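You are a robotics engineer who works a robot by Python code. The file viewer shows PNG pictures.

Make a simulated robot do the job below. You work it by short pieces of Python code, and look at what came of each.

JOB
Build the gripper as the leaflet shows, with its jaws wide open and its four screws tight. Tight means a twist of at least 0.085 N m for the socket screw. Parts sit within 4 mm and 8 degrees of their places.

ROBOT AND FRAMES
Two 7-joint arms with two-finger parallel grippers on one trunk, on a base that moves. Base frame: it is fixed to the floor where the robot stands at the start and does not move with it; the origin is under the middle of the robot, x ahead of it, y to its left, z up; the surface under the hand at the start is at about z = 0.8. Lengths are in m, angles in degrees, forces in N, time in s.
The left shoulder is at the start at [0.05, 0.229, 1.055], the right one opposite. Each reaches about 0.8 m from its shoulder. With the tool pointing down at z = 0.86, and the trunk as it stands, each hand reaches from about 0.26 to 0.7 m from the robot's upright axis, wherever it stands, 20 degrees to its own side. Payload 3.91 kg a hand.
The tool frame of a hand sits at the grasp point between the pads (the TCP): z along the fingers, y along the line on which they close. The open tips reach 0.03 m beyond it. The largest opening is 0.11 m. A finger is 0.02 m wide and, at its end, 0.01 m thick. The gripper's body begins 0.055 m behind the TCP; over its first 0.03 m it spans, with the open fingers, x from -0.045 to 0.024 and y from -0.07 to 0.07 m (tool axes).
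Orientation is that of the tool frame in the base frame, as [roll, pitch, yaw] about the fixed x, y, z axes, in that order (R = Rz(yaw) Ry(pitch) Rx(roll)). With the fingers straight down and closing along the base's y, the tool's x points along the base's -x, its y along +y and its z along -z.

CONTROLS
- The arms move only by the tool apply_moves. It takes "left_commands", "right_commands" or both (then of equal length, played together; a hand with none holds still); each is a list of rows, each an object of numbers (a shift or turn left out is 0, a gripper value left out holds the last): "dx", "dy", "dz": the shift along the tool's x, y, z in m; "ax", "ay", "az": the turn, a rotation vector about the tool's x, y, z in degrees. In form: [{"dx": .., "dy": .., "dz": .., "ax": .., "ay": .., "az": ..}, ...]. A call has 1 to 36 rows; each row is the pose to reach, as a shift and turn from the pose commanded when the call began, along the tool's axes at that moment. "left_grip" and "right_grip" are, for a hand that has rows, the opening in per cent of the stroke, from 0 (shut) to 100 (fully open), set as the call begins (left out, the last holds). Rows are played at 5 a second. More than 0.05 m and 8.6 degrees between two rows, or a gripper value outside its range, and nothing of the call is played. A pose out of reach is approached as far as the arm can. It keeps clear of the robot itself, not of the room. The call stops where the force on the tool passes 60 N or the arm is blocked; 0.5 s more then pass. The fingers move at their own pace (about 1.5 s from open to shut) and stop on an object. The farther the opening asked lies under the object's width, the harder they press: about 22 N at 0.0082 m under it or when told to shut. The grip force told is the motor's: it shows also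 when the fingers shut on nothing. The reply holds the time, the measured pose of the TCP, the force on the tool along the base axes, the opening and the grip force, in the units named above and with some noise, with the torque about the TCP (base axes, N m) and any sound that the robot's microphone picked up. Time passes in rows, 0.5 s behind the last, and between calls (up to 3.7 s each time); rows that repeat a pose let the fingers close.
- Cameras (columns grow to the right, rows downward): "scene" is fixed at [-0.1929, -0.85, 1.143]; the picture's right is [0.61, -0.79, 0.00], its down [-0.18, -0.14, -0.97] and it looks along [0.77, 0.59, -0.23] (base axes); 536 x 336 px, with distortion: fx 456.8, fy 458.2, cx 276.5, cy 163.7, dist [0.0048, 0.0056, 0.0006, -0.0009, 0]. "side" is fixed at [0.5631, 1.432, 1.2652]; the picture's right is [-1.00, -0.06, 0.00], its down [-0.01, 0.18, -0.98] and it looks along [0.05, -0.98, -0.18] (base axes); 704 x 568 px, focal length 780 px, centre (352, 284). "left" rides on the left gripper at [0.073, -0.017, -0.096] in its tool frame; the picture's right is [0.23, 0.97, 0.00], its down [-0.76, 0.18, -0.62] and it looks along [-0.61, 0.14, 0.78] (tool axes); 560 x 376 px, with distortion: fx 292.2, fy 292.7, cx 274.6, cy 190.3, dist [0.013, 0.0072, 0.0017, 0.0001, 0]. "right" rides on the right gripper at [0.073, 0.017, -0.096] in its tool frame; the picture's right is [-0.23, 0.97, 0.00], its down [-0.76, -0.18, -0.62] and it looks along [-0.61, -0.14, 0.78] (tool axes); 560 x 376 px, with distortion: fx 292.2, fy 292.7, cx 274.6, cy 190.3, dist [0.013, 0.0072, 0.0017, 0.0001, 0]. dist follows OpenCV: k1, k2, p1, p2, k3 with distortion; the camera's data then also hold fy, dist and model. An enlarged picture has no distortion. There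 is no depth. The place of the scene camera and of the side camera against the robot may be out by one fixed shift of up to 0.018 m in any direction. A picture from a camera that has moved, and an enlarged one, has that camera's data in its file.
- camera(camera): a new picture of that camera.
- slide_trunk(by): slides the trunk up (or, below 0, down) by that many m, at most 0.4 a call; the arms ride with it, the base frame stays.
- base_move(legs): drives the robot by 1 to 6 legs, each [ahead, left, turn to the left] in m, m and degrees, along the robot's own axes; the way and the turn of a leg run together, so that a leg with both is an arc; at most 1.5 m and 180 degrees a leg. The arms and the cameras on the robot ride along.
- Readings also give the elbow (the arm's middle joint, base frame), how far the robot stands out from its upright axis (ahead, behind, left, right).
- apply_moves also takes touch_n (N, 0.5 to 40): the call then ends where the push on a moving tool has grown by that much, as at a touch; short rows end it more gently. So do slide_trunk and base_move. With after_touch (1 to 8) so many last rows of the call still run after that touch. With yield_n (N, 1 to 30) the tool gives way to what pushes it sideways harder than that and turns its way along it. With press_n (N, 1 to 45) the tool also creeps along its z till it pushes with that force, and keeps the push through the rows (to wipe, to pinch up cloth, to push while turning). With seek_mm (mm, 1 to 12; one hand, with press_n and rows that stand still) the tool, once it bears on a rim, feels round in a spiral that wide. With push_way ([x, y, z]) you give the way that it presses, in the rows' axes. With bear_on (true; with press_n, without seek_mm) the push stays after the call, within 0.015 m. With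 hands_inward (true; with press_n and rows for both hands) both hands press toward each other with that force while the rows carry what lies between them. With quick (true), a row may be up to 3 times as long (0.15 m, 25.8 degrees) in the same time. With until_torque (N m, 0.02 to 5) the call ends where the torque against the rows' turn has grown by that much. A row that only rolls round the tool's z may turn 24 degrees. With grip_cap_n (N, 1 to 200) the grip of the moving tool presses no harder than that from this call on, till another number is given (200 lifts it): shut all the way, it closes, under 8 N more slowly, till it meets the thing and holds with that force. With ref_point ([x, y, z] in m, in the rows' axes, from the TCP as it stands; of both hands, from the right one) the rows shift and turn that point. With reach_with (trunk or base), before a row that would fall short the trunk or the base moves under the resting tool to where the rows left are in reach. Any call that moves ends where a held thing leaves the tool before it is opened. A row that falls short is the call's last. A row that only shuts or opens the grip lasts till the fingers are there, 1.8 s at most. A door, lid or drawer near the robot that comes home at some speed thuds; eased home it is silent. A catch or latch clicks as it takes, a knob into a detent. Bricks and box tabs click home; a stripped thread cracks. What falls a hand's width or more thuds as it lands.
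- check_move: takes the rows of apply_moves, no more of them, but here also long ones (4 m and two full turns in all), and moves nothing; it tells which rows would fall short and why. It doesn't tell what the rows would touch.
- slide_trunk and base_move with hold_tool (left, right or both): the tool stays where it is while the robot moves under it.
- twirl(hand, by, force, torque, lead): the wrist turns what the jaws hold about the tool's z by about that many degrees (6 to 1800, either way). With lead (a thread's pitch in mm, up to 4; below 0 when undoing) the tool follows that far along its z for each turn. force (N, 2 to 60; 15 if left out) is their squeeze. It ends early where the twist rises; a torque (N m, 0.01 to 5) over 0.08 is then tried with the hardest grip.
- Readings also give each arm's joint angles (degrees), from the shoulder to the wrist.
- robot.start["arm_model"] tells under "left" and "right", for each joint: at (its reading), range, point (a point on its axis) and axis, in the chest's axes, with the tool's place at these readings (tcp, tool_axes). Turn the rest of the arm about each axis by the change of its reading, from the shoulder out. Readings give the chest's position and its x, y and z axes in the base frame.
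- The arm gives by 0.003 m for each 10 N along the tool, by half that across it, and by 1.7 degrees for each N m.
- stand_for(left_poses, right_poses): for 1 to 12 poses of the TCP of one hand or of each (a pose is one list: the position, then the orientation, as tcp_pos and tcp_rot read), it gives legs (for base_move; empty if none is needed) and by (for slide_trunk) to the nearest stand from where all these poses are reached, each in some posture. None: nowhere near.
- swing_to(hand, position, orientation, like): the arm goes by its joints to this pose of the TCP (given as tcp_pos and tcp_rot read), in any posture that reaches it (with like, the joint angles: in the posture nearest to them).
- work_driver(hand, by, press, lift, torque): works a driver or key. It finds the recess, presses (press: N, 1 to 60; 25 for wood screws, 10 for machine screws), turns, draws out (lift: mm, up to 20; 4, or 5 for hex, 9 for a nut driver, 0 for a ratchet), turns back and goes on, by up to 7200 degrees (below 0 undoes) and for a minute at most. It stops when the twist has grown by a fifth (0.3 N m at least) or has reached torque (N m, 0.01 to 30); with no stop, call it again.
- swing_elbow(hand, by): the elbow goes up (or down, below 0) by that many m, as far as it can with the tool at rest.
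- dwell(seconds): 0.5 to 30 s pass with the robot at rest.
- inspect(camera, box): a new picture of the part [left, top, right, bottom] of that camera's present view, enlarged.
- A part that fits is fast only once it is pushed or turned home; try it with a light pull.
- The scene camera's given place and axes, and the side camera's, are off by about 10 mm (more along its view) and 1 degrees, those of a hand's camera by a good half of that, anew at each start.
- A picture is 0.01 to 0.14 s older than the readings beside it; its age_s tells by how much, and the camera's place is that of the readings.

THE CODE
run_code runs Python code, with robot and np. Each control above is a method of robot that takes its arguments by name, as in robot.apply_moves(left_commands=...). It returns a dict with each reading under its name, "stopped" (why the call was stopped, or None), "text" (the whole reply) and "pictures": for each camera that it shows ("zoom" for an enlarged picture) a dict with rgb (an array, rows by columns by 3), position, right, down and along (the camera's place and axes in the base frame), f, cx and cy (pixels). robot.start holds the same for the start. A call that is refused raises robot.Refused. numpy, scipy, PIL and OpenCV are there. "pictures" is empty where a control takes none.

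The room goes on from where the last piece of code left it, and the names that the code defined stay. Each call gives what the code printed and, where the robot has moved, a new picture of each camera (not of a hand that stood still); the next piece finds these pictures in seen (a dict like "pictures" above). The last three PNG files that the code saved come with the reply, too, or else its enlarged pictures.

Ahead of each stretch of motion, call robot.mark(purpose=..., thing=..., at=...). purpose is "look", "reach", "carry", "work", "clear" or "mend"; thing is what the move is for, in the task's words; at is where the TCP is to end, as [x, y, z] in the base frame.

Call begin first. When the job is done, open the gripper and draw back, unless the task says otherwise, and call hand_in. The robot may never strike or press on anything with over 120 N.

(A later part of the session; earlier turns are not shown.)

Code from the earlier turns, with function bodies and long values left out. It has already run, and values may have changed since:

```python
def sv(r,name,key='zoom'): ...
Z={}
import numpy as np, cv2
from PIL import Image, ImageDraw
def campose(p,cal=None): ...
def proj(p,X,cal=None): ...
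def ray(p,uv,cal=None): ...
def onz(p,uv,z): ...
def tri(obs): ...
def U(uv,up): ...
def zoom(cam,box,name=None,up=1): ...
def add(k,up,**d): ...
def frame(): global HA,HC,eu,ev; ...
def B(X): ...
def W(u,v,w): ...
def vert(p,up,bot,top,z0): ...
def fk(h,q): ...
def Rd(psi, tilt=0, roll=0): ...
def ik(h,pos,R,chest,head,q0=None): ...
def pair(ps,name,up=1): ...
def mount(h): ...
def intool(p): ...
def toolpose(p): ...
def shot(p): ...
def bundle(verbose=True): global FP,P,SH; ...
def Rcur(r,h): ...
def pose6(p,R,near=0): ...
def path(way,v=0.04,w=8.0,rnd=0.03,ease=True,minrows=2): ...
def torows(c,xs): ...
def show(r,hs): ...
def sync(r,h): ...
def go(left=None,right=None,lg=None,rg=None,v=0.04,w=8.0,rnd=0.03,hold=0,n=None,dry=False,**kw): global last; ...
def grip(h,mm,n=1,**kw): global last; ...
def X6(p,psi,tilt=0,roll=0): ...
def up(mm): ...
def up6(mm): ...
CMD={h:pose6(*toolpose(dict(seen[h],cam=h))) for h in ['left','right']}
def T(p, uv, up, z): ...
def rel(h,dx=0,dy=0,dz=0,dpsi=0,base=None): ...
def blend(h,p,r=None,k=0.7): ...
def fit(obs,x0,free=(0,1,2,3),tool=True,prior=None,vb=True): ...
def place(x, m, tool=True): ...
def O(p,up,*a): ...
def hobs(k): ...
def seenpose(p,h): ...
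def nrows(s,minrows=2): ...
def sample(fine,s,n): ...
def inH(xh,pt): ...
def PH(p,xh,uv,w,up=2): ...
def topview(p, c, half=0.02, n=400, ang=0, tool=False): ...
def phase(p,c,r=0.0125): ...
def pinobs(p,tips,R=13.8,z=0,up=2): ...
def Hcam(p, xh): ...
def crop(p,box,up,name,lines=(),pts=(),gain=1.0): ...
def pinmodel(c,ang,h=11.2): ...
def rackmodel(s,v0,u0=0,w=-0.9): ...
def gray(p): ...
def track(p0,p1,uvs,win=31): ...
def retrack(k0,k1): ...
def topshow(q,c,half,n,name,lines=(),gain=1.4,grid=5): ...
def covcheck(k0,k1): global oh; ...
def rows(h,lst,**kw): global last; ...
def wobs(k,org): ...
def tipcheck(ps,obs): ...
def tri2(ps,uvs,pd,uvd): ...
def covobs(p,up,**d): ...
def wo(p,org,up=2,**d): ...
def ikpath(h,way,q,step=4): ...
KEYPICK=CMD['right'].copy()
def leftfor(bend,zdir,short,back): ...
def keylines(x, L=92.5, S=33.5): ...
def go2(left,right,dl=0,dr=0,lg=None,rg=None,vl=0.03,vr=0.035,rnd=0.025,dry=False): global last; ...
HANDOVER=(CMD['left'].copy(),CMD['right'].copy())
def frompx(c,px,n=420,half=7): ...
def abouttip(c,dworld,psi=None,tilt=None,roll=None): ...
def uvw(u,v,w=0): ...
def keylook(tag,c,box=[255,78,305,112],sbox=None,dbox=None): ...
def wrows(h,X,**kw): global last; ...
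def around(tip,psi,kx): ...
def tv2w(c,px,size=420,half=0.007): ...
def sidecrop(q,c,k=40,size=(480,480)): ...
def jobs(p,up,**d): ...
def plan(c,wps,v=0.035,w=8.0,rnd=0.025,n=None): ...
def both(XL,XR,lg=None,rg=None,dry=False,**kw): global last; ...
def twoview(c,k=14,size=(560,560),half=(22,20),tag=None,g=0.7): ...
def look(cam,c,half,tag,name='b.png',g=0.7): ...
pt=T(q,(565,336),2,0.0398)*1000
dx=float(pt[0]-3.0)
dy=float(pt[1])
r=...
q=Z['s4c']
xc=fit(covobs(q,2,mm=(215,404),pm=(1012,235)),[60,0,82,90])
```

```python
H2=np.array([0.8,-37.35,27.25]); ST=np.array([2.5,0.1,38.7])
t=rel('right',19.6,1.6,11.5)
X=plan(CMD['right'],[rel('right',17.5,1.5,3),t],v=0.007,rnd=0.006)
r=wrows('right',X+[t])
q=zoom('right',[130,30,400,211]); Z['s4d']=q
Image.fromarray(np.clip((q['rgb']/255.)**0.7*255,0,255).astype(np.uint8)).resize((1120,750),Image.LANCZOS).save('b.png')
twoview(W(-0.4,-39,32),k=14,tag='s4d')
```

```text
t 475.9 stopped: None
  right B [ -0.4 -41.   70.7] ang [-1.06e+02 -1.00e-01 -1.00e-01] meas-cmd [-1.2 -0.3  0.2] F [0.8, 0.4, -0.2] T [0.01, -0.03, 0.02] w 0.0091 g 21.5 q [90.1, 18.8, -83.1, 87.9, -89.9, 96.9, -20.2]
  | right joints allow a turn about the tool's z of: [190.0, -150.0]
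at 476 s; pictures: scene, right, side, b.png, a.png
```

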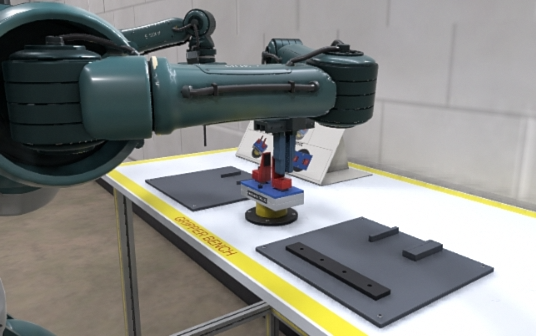

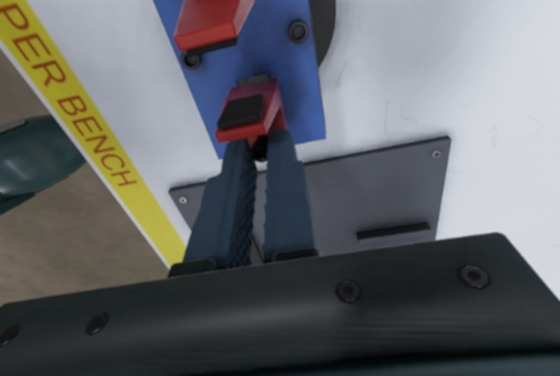

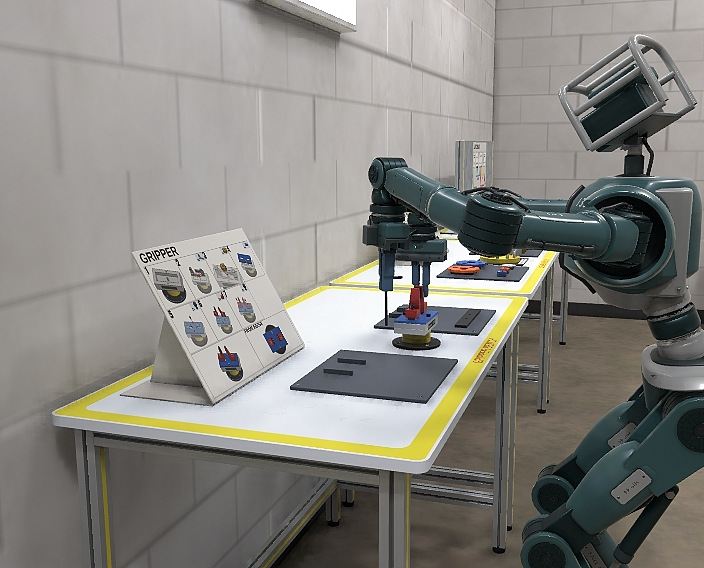

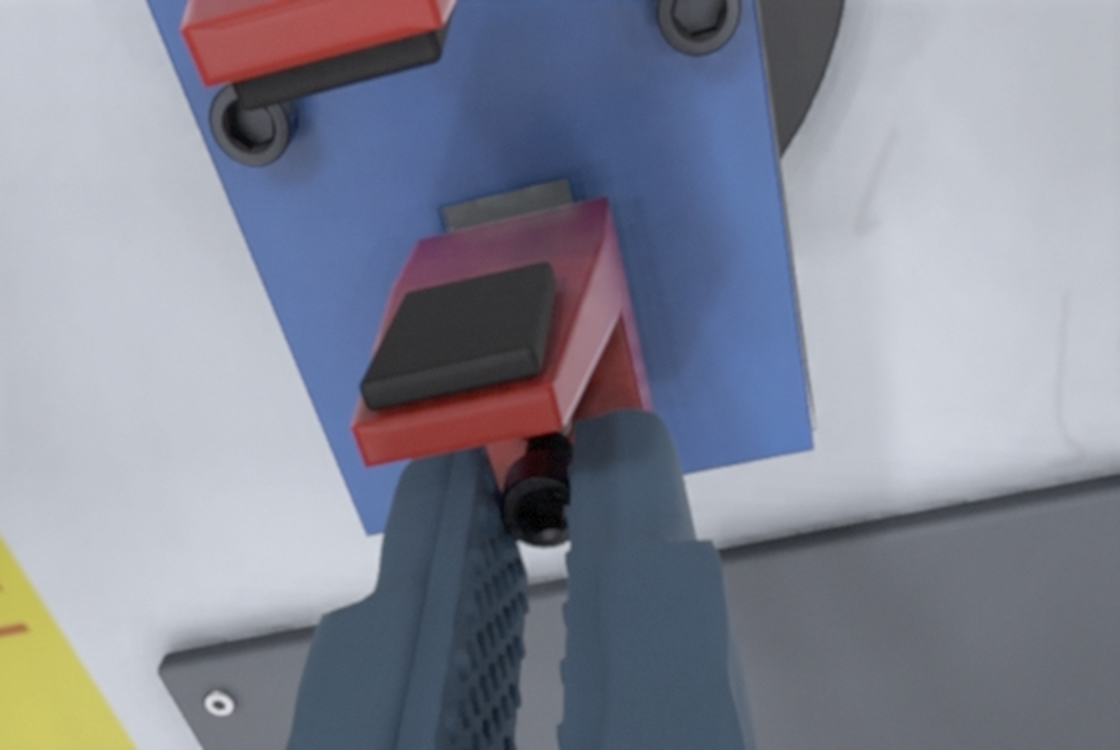

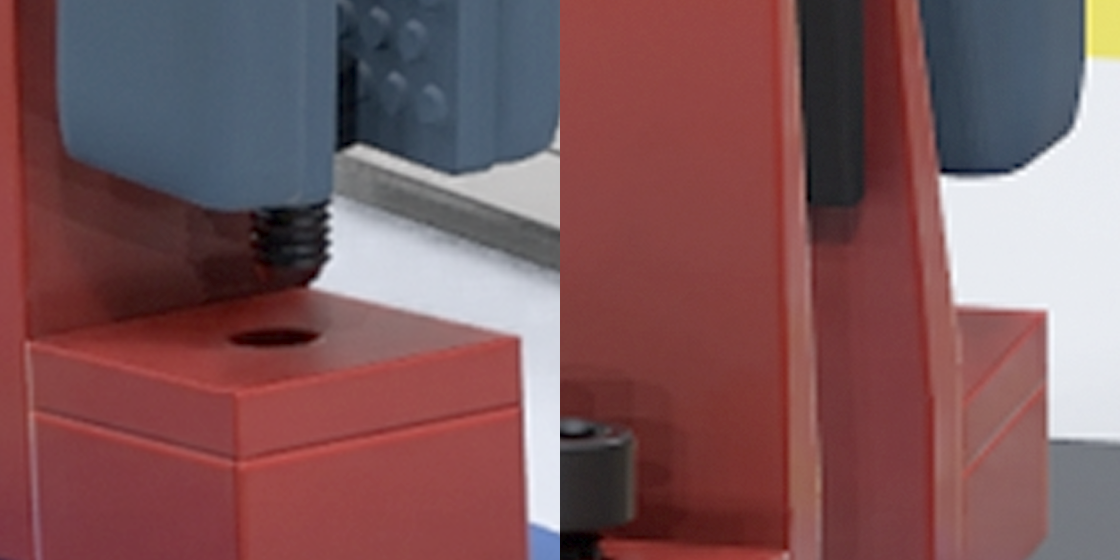

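```python
q=Z['s4d']
ob=covobs(q,2,mm=(367,535),pm=(813,448))
xa=fit(ob,[40,0,70,90]); print('hole in tool',(place(xa,H2,True)*1000).round(2))
xb=fit(ob+O(q,2,(-26.8,0,10.5),(250,127),(28.1,0.6,10.5),(698,15),(-8.43,-15.81,5),(440,207),(8.62,-16.02,5),(570,179)),[40,0,70,90]); print('hole in tool',(place(xb,H2,True)*1000).round(2), 'tip',ST)
```

```text
fit [41.71 -1.1  70.13 89.72  0.    0.  ] res [0. 0.]
hole in tool [ 4.36 -0.48 42.88]
fit [41.06 -1.15 71.04 89.58  0.    0.  ] res [0.5 1.1 0.4 2.1 0.3 1. ]
hole in tool [ 3.7  -0.62 43.79] tip [ 2.5  0.1 38.7]
at 476 s; pictures: none, as the robot has not moved
```

```python
r=rows('right',[(0.5,-0.4,1),(0.8,-0.6,2.4),(0.8,-0.6,4),(0.8,-0.6,5.6),(0.6,-0.6,7.5),(0.4,-0.6,9.5),(0.3,-0.6,11.5),(0.3,-0.6,13.5)],touch_n=2.5)
twoview(W(-0.4,-39,32),k=14,tag='s4e')
```

```text
t 478.0 stopped: stopped in row 8 (right hand): the force on the tool changed by as much as was asked; the commanded pose now lies on the row's line, as far along as the tool got
  right B [ -0.4 -40.   60.4] ang [-106.    -0.2   -0.2] meas-cmd [-0.4  0.3  3.4] F [-1.2, -0.4, -0.1] T [0.02, 0.02, 0.02] w 0.0091 g 22.4 q [89.1, 18.9, -83.7, 88.2, -90.7, 95.9, -20.1]
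  | right joints allow a turn about the tool's z of: [190.0, -150.0] / stopped in row 8 (right hand): the force on the tool changed by as much as was asked; the commanded pose now lies on the row's line, as far along as the tool got
at 478 s; pictures: scene, right, side, a.png
```

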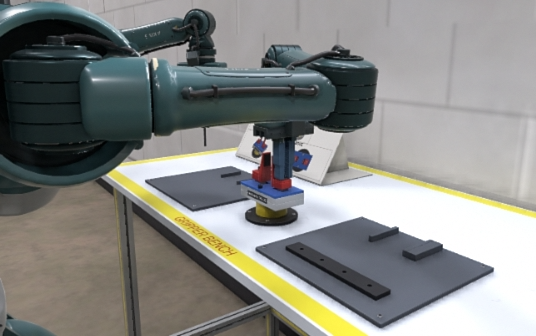

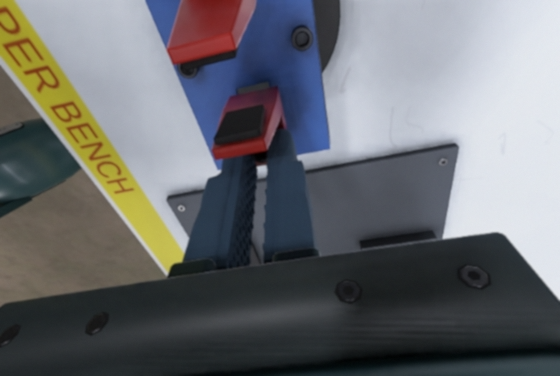

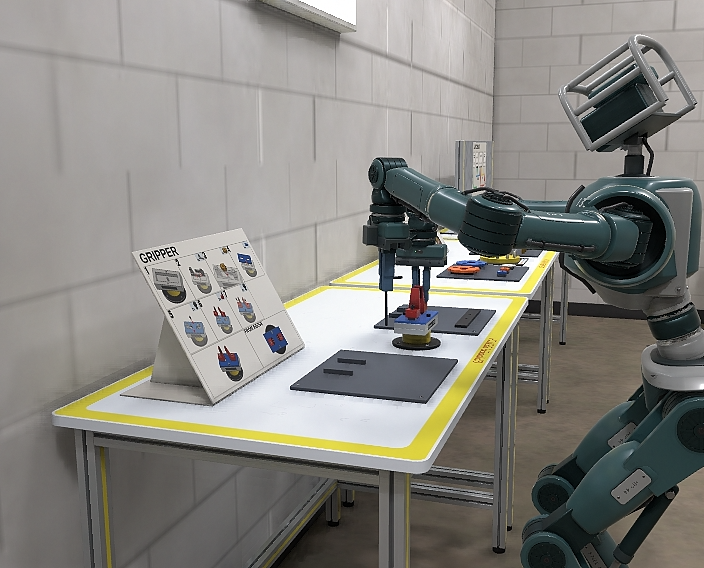

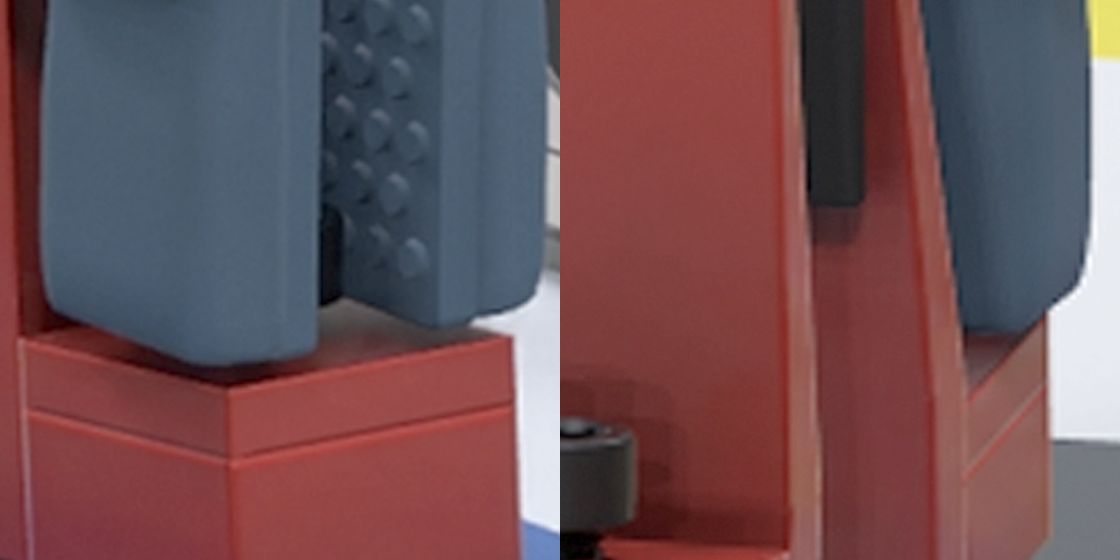

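```python
robot.mark(purpose='clear',thing='second jaw screw',at=W(0,-100,100).tolist())
r=grip('right',24)
print(HANDOVER); print([B(np.array(h)[:3]) for h in HANDOVER]); print(KEYPICK,B(KEYPICK[:3]))
for h in HANDOVER: print(Rd(*h[3:]).round(2))
twoview(W(-0.4,-39,32),k=14,tag='s4r')
q=zoom('right',[215,110,309,173]); Z['s4r']=q
Image.fromarray(np.clip((q['rgb']/255.)**0.6*255,0,255).astype(np.uint8)).resize((1120,750),Image.LANCZOS).save('b.png')
```

```text
t 478.6 stopped: None
  right B [  1.  -39.9  59.9] ang [-106.    -0.2   -0.2] meas-cmd [ 1.3 -0.3 -0.5] F [-0.3, -0.2, -0.1] T [0.01, 0.01, 0.02] w 0.0236 g 0.0 q [89.1, 18.7, -83.7, 87.9, -90.8, 95.9, -20.2]
  | right joints allow a turn about the tool's z of: [190.0, -150.0]
(array([  0.4649134 ,  -0.24843386,   1.02708792,  -6.        ,
         0.        , -45.        ]), array([   0.45984641,   -0.30812315,    0.99222755, -276.        ,
         45.        ,    0.        ]))
[array([-61.6,  28.8, 164.9]), array([-50., -30., 130.])]
[   0.52034927   -0.54529042    0.84262851 -106.16237434    0.
    0.        ] [  73.6 -241.3  -19.6]
[[-0.99  0.07 -0.07]
 [ 0.1   0.7  -0.7 ]
 [ 0.   -0.71 -0.71]]
[[-0.07 -0.99  0.07]
 [-0.7   0.1   0.7 ]
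 [-0.71  0.   -0.71]]
at 479 s; pictures: scene, right, side, a.png, b.png
```

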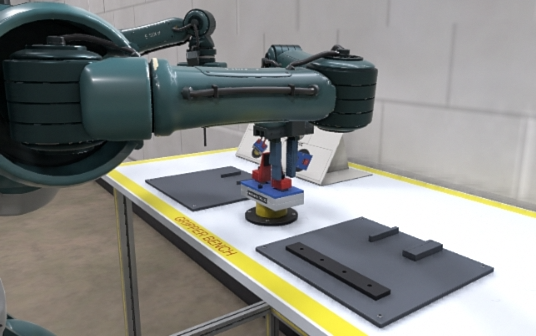

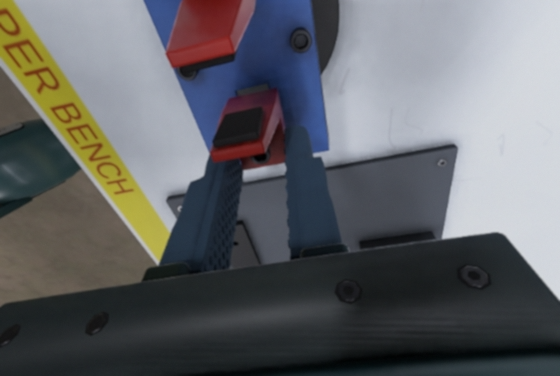

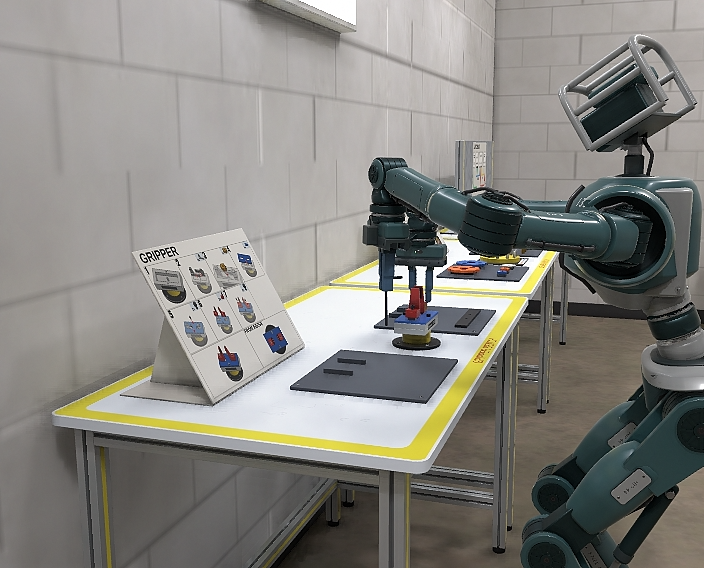

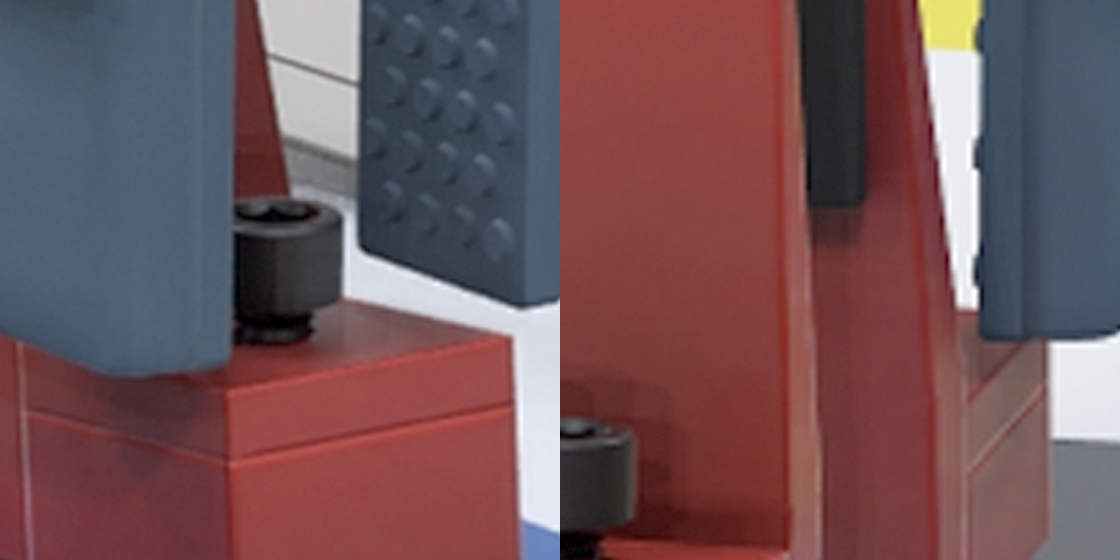

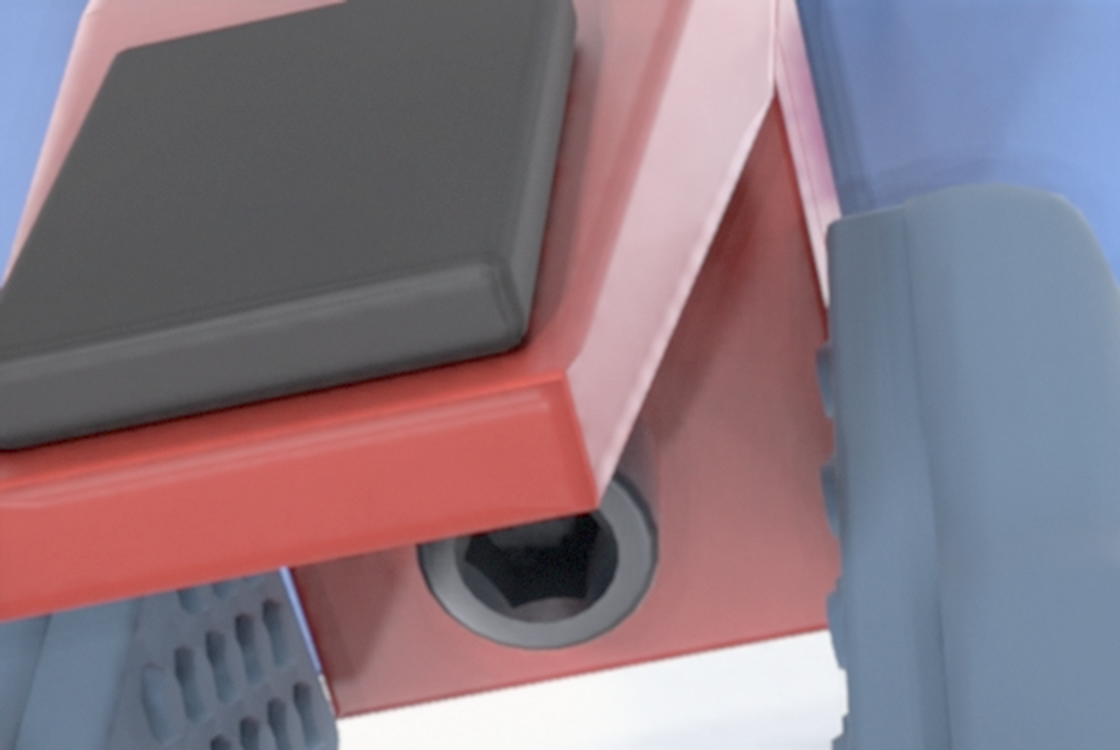

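```python
ims=[]
for tag,uv,z in (('s3e',(590,626),0.0248),('s4r',(538,552),0.0235)):
    p=Z[tag]; c_=T(p,uv,2,z); im=topview(p,c_,0.007,560,0,tool=True).astype(float); print(c_, seenpose(p,'right'))
    Xw=toolpose(p)[0]+toolpose(p)[1]@c_; print(B(Xw))
    im=topview(p,Xw,0.007,560,HA).astype(float)
    ims.append(np.clip((im/np.percentile(im[150:410,150:410],90))**0.6*200,0,255).astype(np.uint8))
Image.fromarray(np.concatenate(ims,1)).save('a.png')
```

```text
[-3.43829847e-03  6.34111088e-05  2.48000000e-02] [ 5.28040991e-01 -2.50761434e-01  9.23492908e-01 -1.06053444e+02
  2.51387281e-01  9.97225523e-02]
[-0.2 40.4 36.5]
[ 0.00127988 -0.00082873  0.0235    ] [   0.50460674   -0.33147329    0.92032023 -106.04718317   -0.230626
   -0.37673769]
[ -1.5 -38.7  34.6]
at 479 s; pictures: a.png
```

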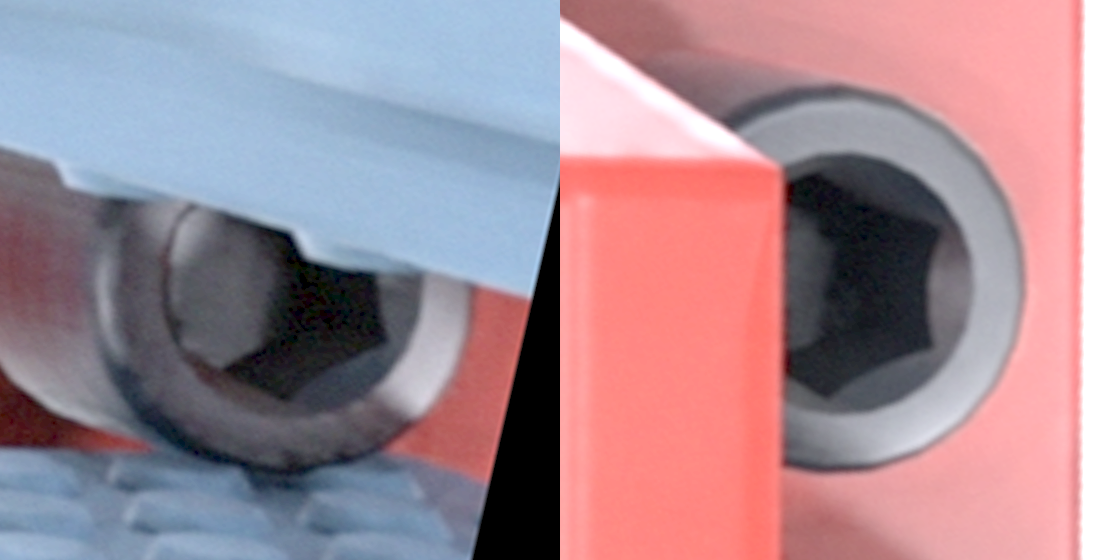

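```python
KT=np.array([3.1,0,97.5])
def keypose(tip,psi,tilt=1.5):
    t=np.r_[0,0,0,psi,tilt,0].astype(float); t[:3]=tip-Rd(psi,tilt,0)@KT/1000; return t
tl=keypose(W(-0.3,40.3,36.3+4.5),223.4)
XL=plan(CMD['left'],[keypose(W(-3,120,62),160),keypose(W(-0.3,44,54),218),tl],v=0.03,w=8.3,rnd=0.012)
c=CMD['right'].copy()
XR=plan(c,[X6(W(0,-46,78),-106),X6(W(-15,-130,110),-125),X6(W(-40,-280,150),-200)],v=0.035,rnd=0.02)
print(len(XL),len(XR))
for a,b in zip(XL[::2],(XR+[XR[-1]]*20)[::2]): print(B(a[:3]),round(a[3]),B(b[:3]),round(b[3]))
both(XL,XR,dry=True)
robot.mark(purpose='reach',thing='left-hand jaw screw, with the hex key (the right hand draws clear)',at=tl[:3].tolist())
r=both(XL+[XL[-1]],XR)
C3=W(-0.3,40.3,36.3)
keylook('k3a',C3,box=[250,70,305,107])
```

```text
29 16
[ -9.9 268.3 145.2] 22 [ -0.2 -42.2  66.9] -106
[ -9.6 259.7 146. ] 30 [ -4.1 -68.8  86.7] -111
[ -8.9 244.4 147.5] 44 [ -14.1 -124.9  107.8] -125
[ -8.2 227.3 149.1] 60 [ -20.1 -160.8  118.2] -140
[ -7.4 210.2 150.8] 76 [ -25.4 -192.6  126.7] -156
[ -6.7 193.1 152.5] 92 [ -30.7 -224.4  135.2] -172
[ -6.  176.  154.1] 108 [ -36.  -256.2  143.6] -188
[ -5.2 158.9 155.8] 124 [ -39.3 -276.   148.9] -198
[ -4.5 141.8 157.4] 140 [ -40. -280.  150.] -200
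[ -3.7 124.5 158.9] 156 [ -40. -280.  150.] -200
[ -3.  104.8 158. ] 172 [ -40. -280.  150.] -200
[ -2.2  83.8 155.8] 188 [ -40. -280.  150.] -200
[ -1.4  62.7 153.6] 203 [ -40. -280.  150.] -200
[ -0.7  44.9 149.4] 217 [ -40. -280.  150.] -200
[ -0.6  39.8 138.3] 223 [ -40. -280.  150.] -200
29 rows left hand would fall short: row 25, 26, 27, 28, 29 (row 25: joint 7 at its end (1 is at the shoulder); short by 0.002 m and 81.0 degrees; the last pose is in reach with the trunk moved by 0.05 m; with reach_with the robot looks for a place from which the rows are in reach)
t 484.8 stopped: None
  left B [  0.9  40.  135.9] ang [ 2.236e+02  1.600e+00 -2.000e-01] meas-cmd [ 1.5 -0.3 -2.5] F [-0.1, 0.0, -0.2] T [-0.02, 0.0, -0.02] w 0.0042 g 22.0 q [107.6, 18.8, -95.5, 84.7, -72.1, 91.0, 124.4]
  right B [ -41.6 -278.7  149.3] ang [-2.002e+02 -2.000e-01  2.000e-01] meas-cmd [-1.2  1.7 -0.7] F [0.8, 0.0, 1.0] T [0.02, 0.03, -0.02] w 0.0236 g 0.1 q [96.7, 57.8, -76.7, 105.8, -81.4, 107.2, 54.3]
  | left joints allow a turn about the tool's z of: [290.0, -50.0] / right joints allow a turn about the tool's z of: [120.0, -220.0]
at 485 s; pictures: scene, right, left, side, a.png
```

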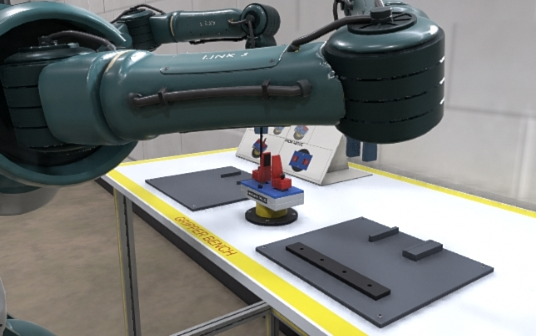

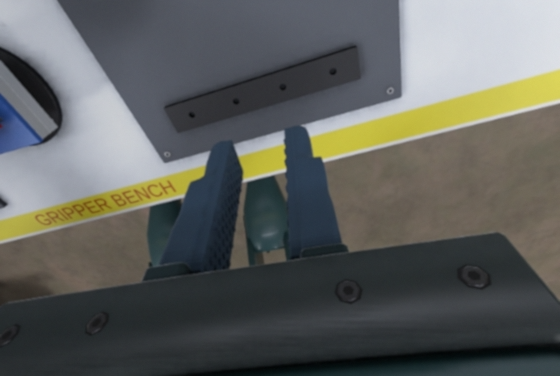

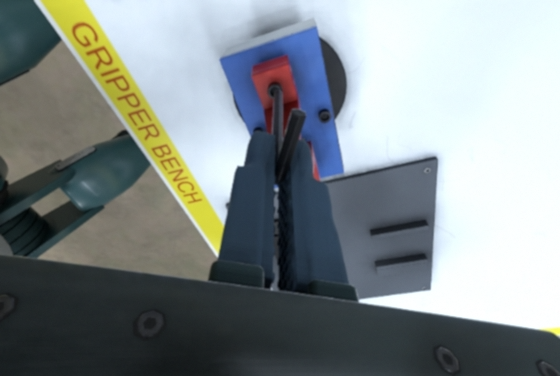

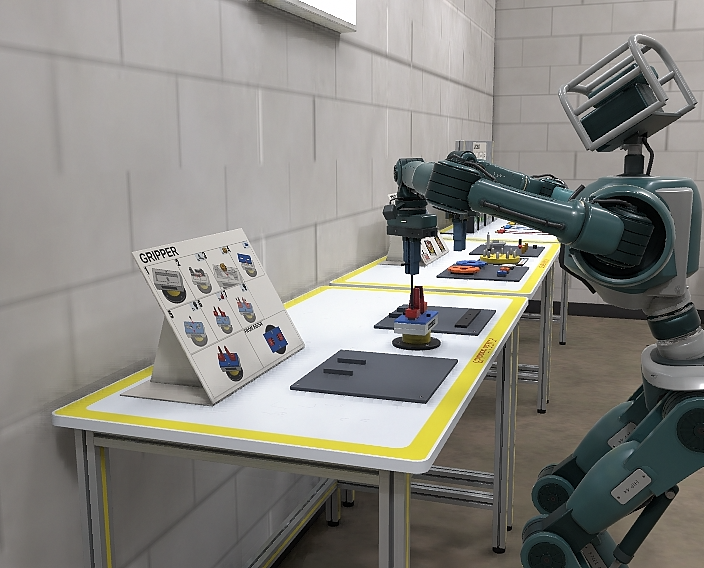

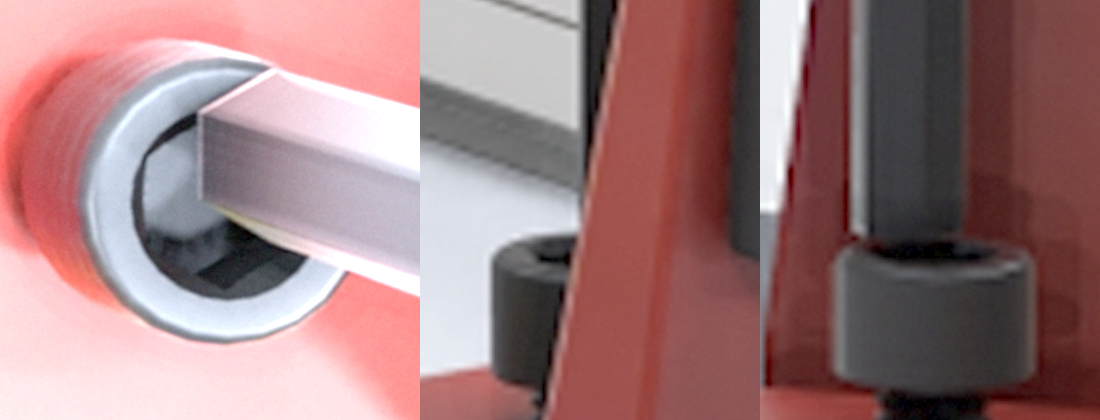

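```python
robot.mark(purpose='work',thing='hex key into the left-hand jaw screw',at=(CMD['left'][:3]+uvw(-1.6,1.2,-4.5)).tolist())
c=CMD['left'].copy()
X=[abouttip(c,uvw(-1.5*k,1.2*k,-d)) for k,d in ((0.6,0),(1,0.2),(1,0.8),(1,2),(1,3.5),(1,5),(1,6))]
r=wrows('left',X,touch_n=2.5)
keylook('k3b',C3,box=[250,74,305,111])
```

```text
t 486.7 stopped: stopped in row 7 (left hand): the force on the tool changed by as much as was asked; the commanded pose now lies on the row's line, as far along as the tool got
  left B [ -2.2  40.8 132.1] ang [ 2.235e+02  1.500e+00 -1.000e-01] meas-cmd [-0.2 -0.2 -0.3] F [-0.1, -0.7, -0.2] T [-0.04, -0.1, -0.02] w 0.0042 g 22.0 q [107.3, 19.3, -95.7, 85.9, -72.5, 90.5, 124.8]
  | left joints allow a turn about the tool's z of: [300.0, -50.0] / stopped in row 7 (left hand): the force on the tool changed by as much as was asked; the commanded pose now lies on the row's line, as far along as the tool got
at 487 s; pictures: scene, left, side, a.png
```

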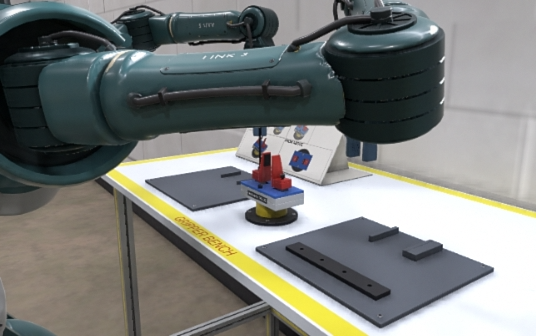

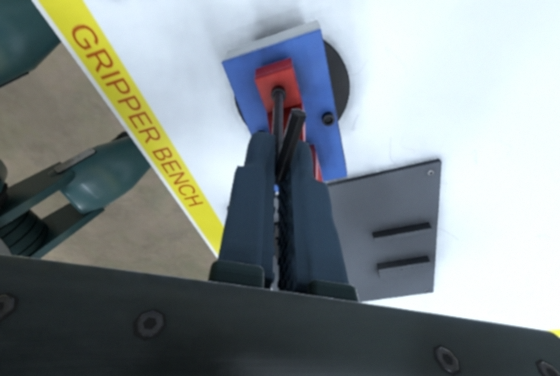

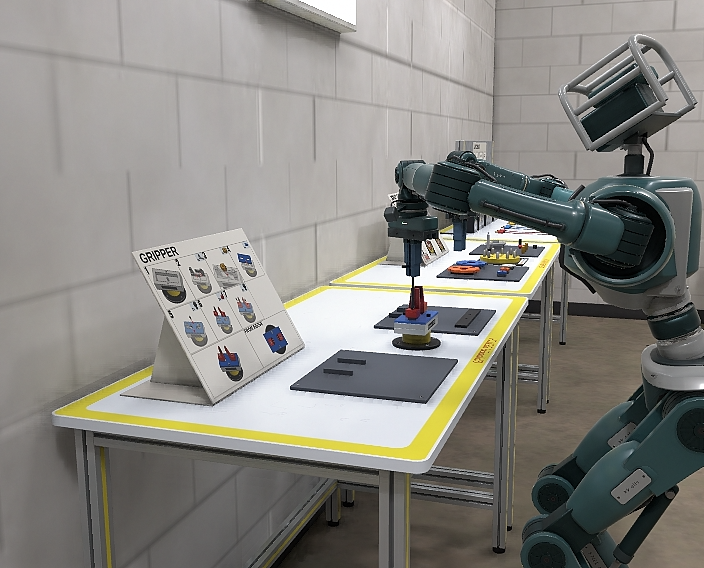

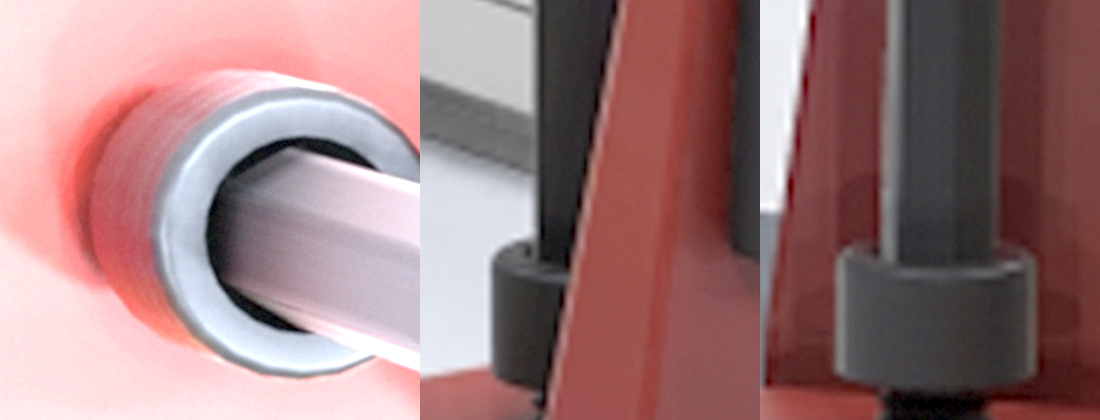

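```python
def stroke(to=-66,tq=0.2,press=4,step=8.45,off=(0,0)):
    c=CMD['left'].copy(); n=int(np.ceil((c[3]-to)/step)); assert n<=36,n
    X=[abouttip(c,uvw(off[0],off[1],0)*min(1,k/4),psi=c[3]+(to-c[3])*k/n,tilt=c[4],roll=c[5]) for k in range(1,n+1)]
    r=wrows('left',X,press_n=press,until_torque=tq)
    ex=[l for l in r['text'].split('\n') if 'sound' in l or 'heard' in l or 'crack' in l]
    if ex: print(ex)
    return r
CMD['left'][3]=223.5 if abs(CMD['left'][3]-223.5)<1 else CMD['left'][3]
print(CMD['left'])
robot.mark(purpose='work',thing='drive the left-hand jaw screw in',at=CMD['left'][:3].tolist())
r=stroke(-64)
keylook('k3c',C3-up(0.8),box=[250,74,305,111])
```

```text
[ 5.253e-01 -2.533e-01  9.943e-01  2.235e+02  1.500e+00 -1.000e-01]
t 494.4 stopped: None
  left B [ -1.5  41.4 131.7] ang [-64.2   1.7  -0.4] meas-cmd [ 0.2  0.3 -0.4] F [0.2, -0.5, 4.9] T [-0.08, 0.0, 0.02] w 0.0042 g 22.0 q [95.7, 19.7, -80.0, 87.6, -85.3, 100.4, -160.1]
  | left joints allow a turn about the tool's z of: [10.0, -330.0]
at 494 s; pictures: scene, left, side, a.png
```

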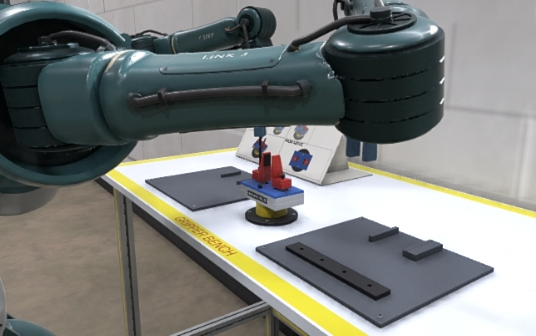

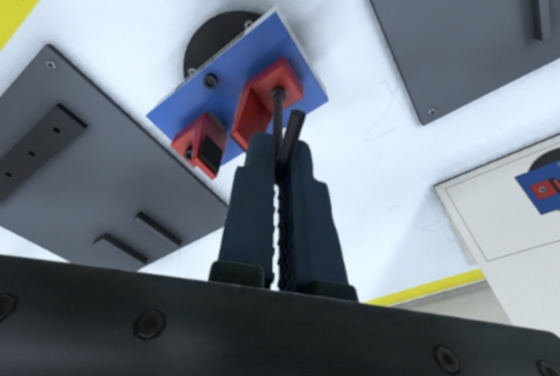

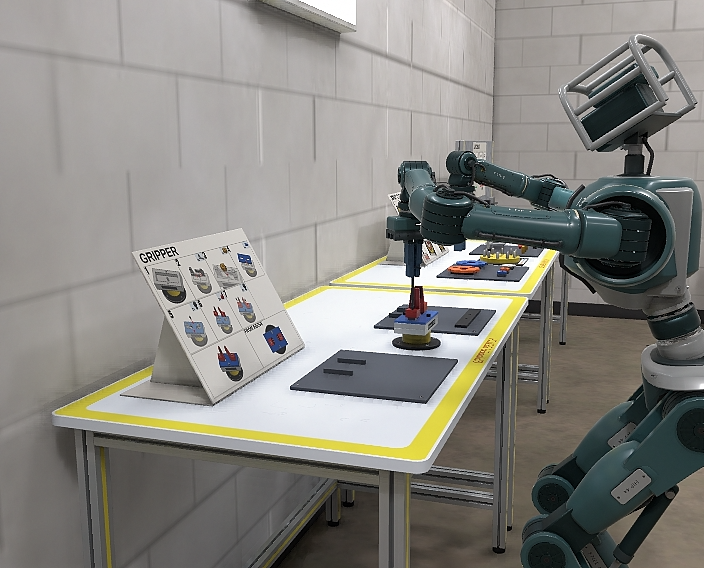

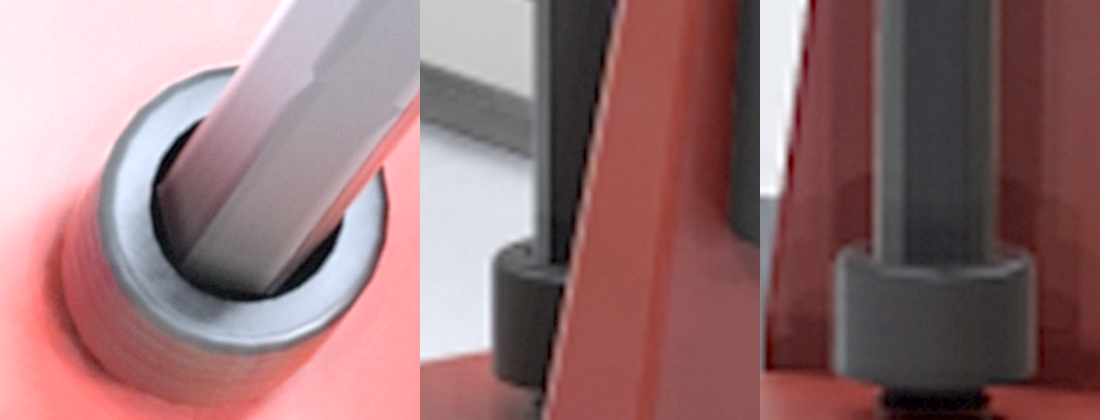

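```python
def windback(d=306,hover=5.4,off=(0,0),ease=3):
    c=CMD['left'].copy(); p0=c[3]; o=uvw(off[0],off[1],0)
    X=[abouttip(c,up(1.5),psi=p0+ease*0.7),abouttip(c,up(4.5),psi=p0+ease),abouttip(c,up(7),psi=p0+ease),abouttip(c,up(7.5),psi=p0+ease+8)]
    n=int(np.ceil((d-36-ease)/19))
    for k,a in enumerate(np.linspace(p0+ease+24,p0+d-12,n+1)): X.append(abouttip(c,up(7.5)+o*k/n,psi=a))
    X+=[abouttip(c,up(7)+o,psi=p0+d-2),abouttip(c,up(hover+0.4)+o,psi=p0+d),abouttip(c,up(hover)+o,psi=p0+d)]
    return wrows('left',X,quick=True)
robot.mark(purpose='work',thing='wind the key back for a new stroke on the left-hand jaw screw',at=(CMD['left'][:3]+up(5)).tolist())
r=windback(305,off=(0,-0.3))
keylook('k3d',C3-up(0.8),box=[250,72,305,109])
```

```text
t 499.2 stopped: None
  left B [ -0.7  40.3 133.9] ang [ 2.41e+02  1.90e+00 -1.00e-01] meas-cmd [ 1.2 -0.6 -3.2] F [-0.5, -0.8, -0.1] T [-0.03, -0.01, -0.04] w 0.0042 g 21.7 q [106.1, 19.9, -93.7, 86.2, -73.9, 91.4, 142.7]
  | left joints allow a turn about the tool's z of: [310.0, -30.0]
at 499 s; pictures: scene, left, side, a.png
```

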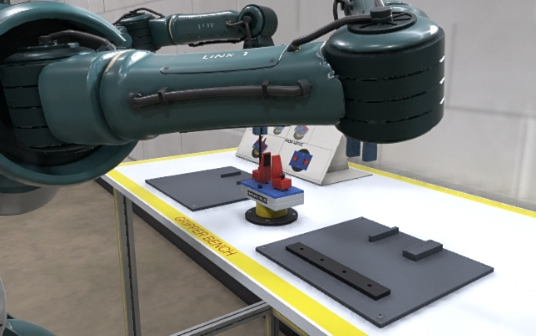

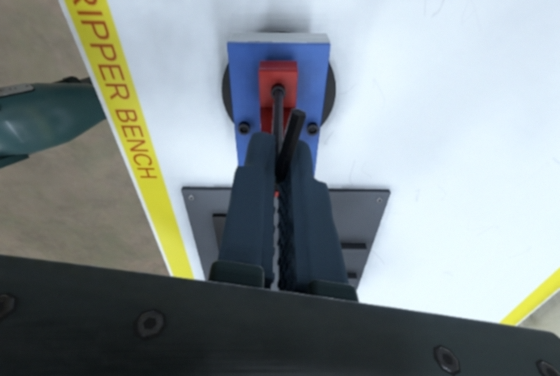

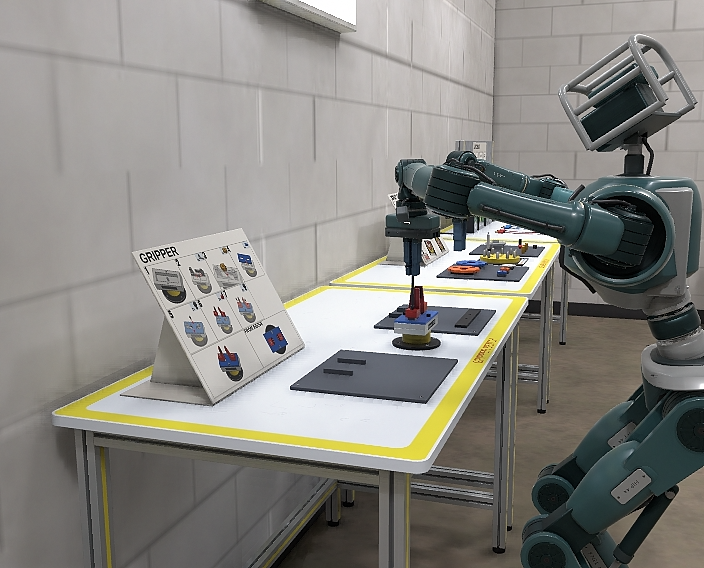

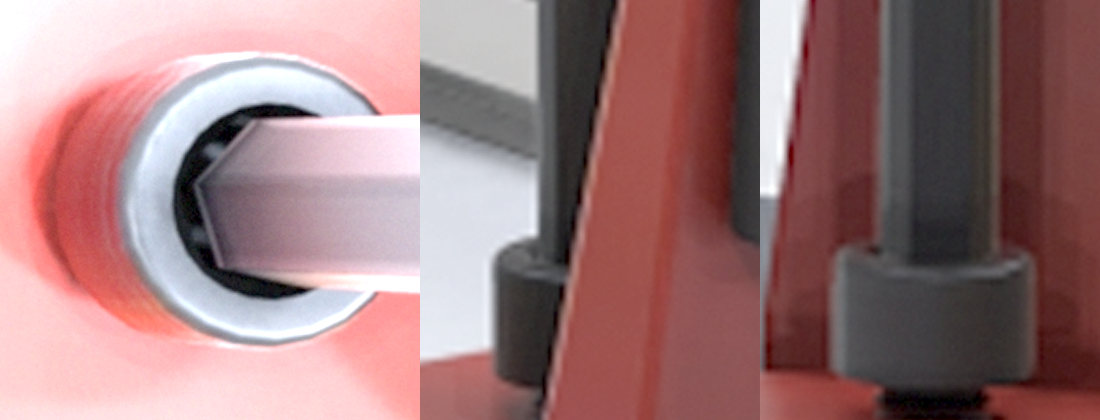

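```python
def stroke2(by=297,tq=0.2,press=4,off=(0,0),pre=1):
    c=CMD['left'].copy(); n=int(np.ceil(by/8.5)); assert n+pre<=36
    o=uvw(off[0],off[1],0)
    X=[abouttip(c,o) for k in range(pre)]+[abouttip(c,o,psi=c[3]-by*k/n) for k in range(1,n+1)]
    r=wrows('left',X,press_n=press,until_torque=tq)
    ex=[l for l in r['text'].split('\n') if 'sound' in l or 'heard' in l or 'crack' in l]
    if ex: print(ex)
    return r
robot.mark(purpose='work',thing='drive the left-hand jaw screw in',at=(CMD['left'][:3]-up(4)).tolist())
r=rows('left',[(0,0,0)]*2,press_n=3) if False else None
r=stroke2(289,pre=2,off=(0.1,0.2))
keylook('k3e',C3-up(1.6),box=[250,74,305,111])
```

```text
t 506.8 stopped: None
  left B [ -1.3  41.3 129.4] ang [-48.1   1.9  -0.4] meas-cmd [ 0.2  0.2 -7.7] F [0.8, 0.1, 4.1] T [0.0, -0.06, 0.02] w 0.0042 g 22.1 q [95.4, 19.6, -79.7, 87.9, -86.1, 100.5, -143.8]
  | left joints allow a turn about the tool's z of: [20.0, -320.0]
at 507 s; pictures: scene, left, side, a.png
```

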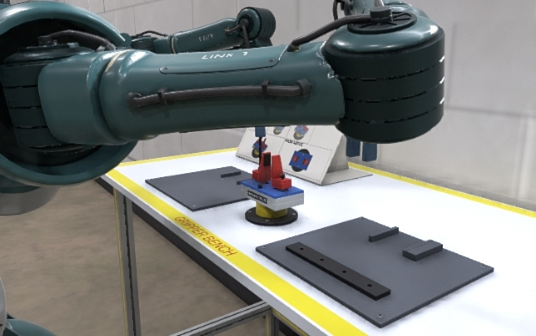

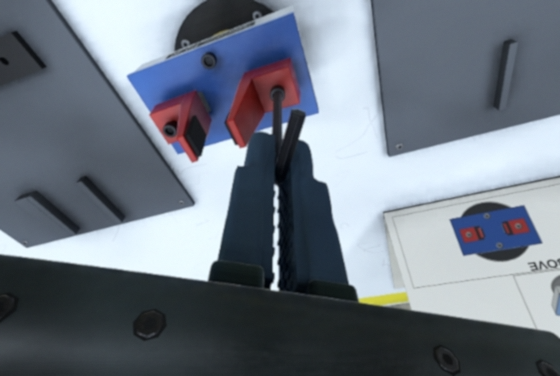

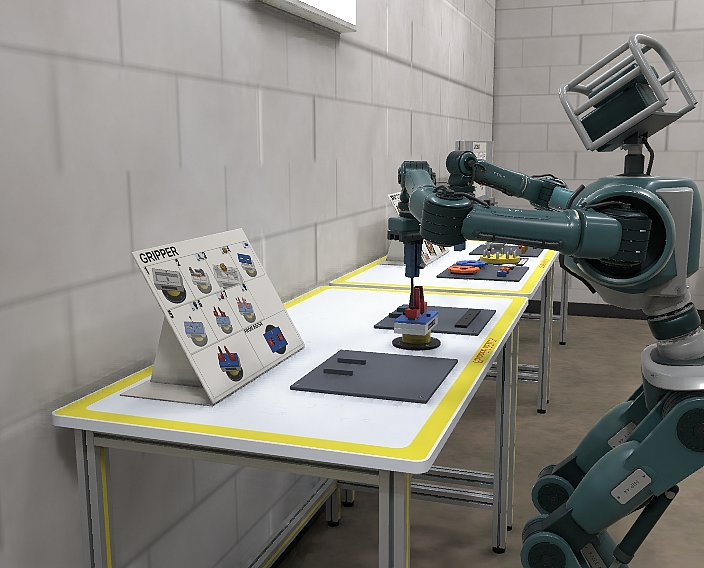

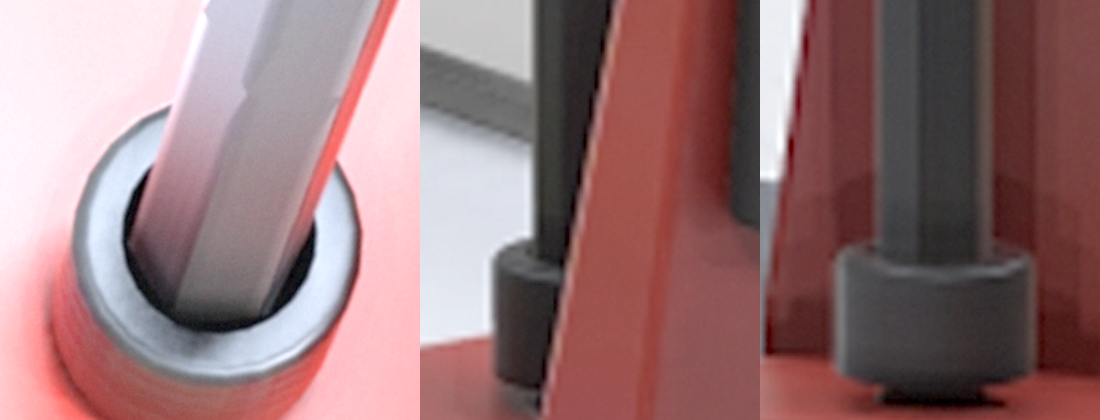

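```python
robot.mark(purpose='work',thing='wind the key back for a new stroke on the left-hand jaw screw',at=(CMD['left'][:3]+up(5)).tolist())
r=windback(305,off=(0,-0.3))
keylook('k3f',C3-up(1.6),box=[250,72,305,109])
```

```text
t 511.3 stopped: None
  left B [ -1.5  41.2 134. ] ang [2.567e+02 1.800e+00 1.000e-01] meas-cmd [ 0.5  0.7 -0.8] F [-0.2, 0.5, 0.1] T [0.02, 0.0, -0.03] w 0.0042 g 22.5 q [105.6, 20.0, -92.8, 86.8, -74.9, 91.6, 159.0]
  | left joints allow a turn about the tool's z of: [330.0, -10.0]
at 511 s; pictures: scene, left, side, a.png
```

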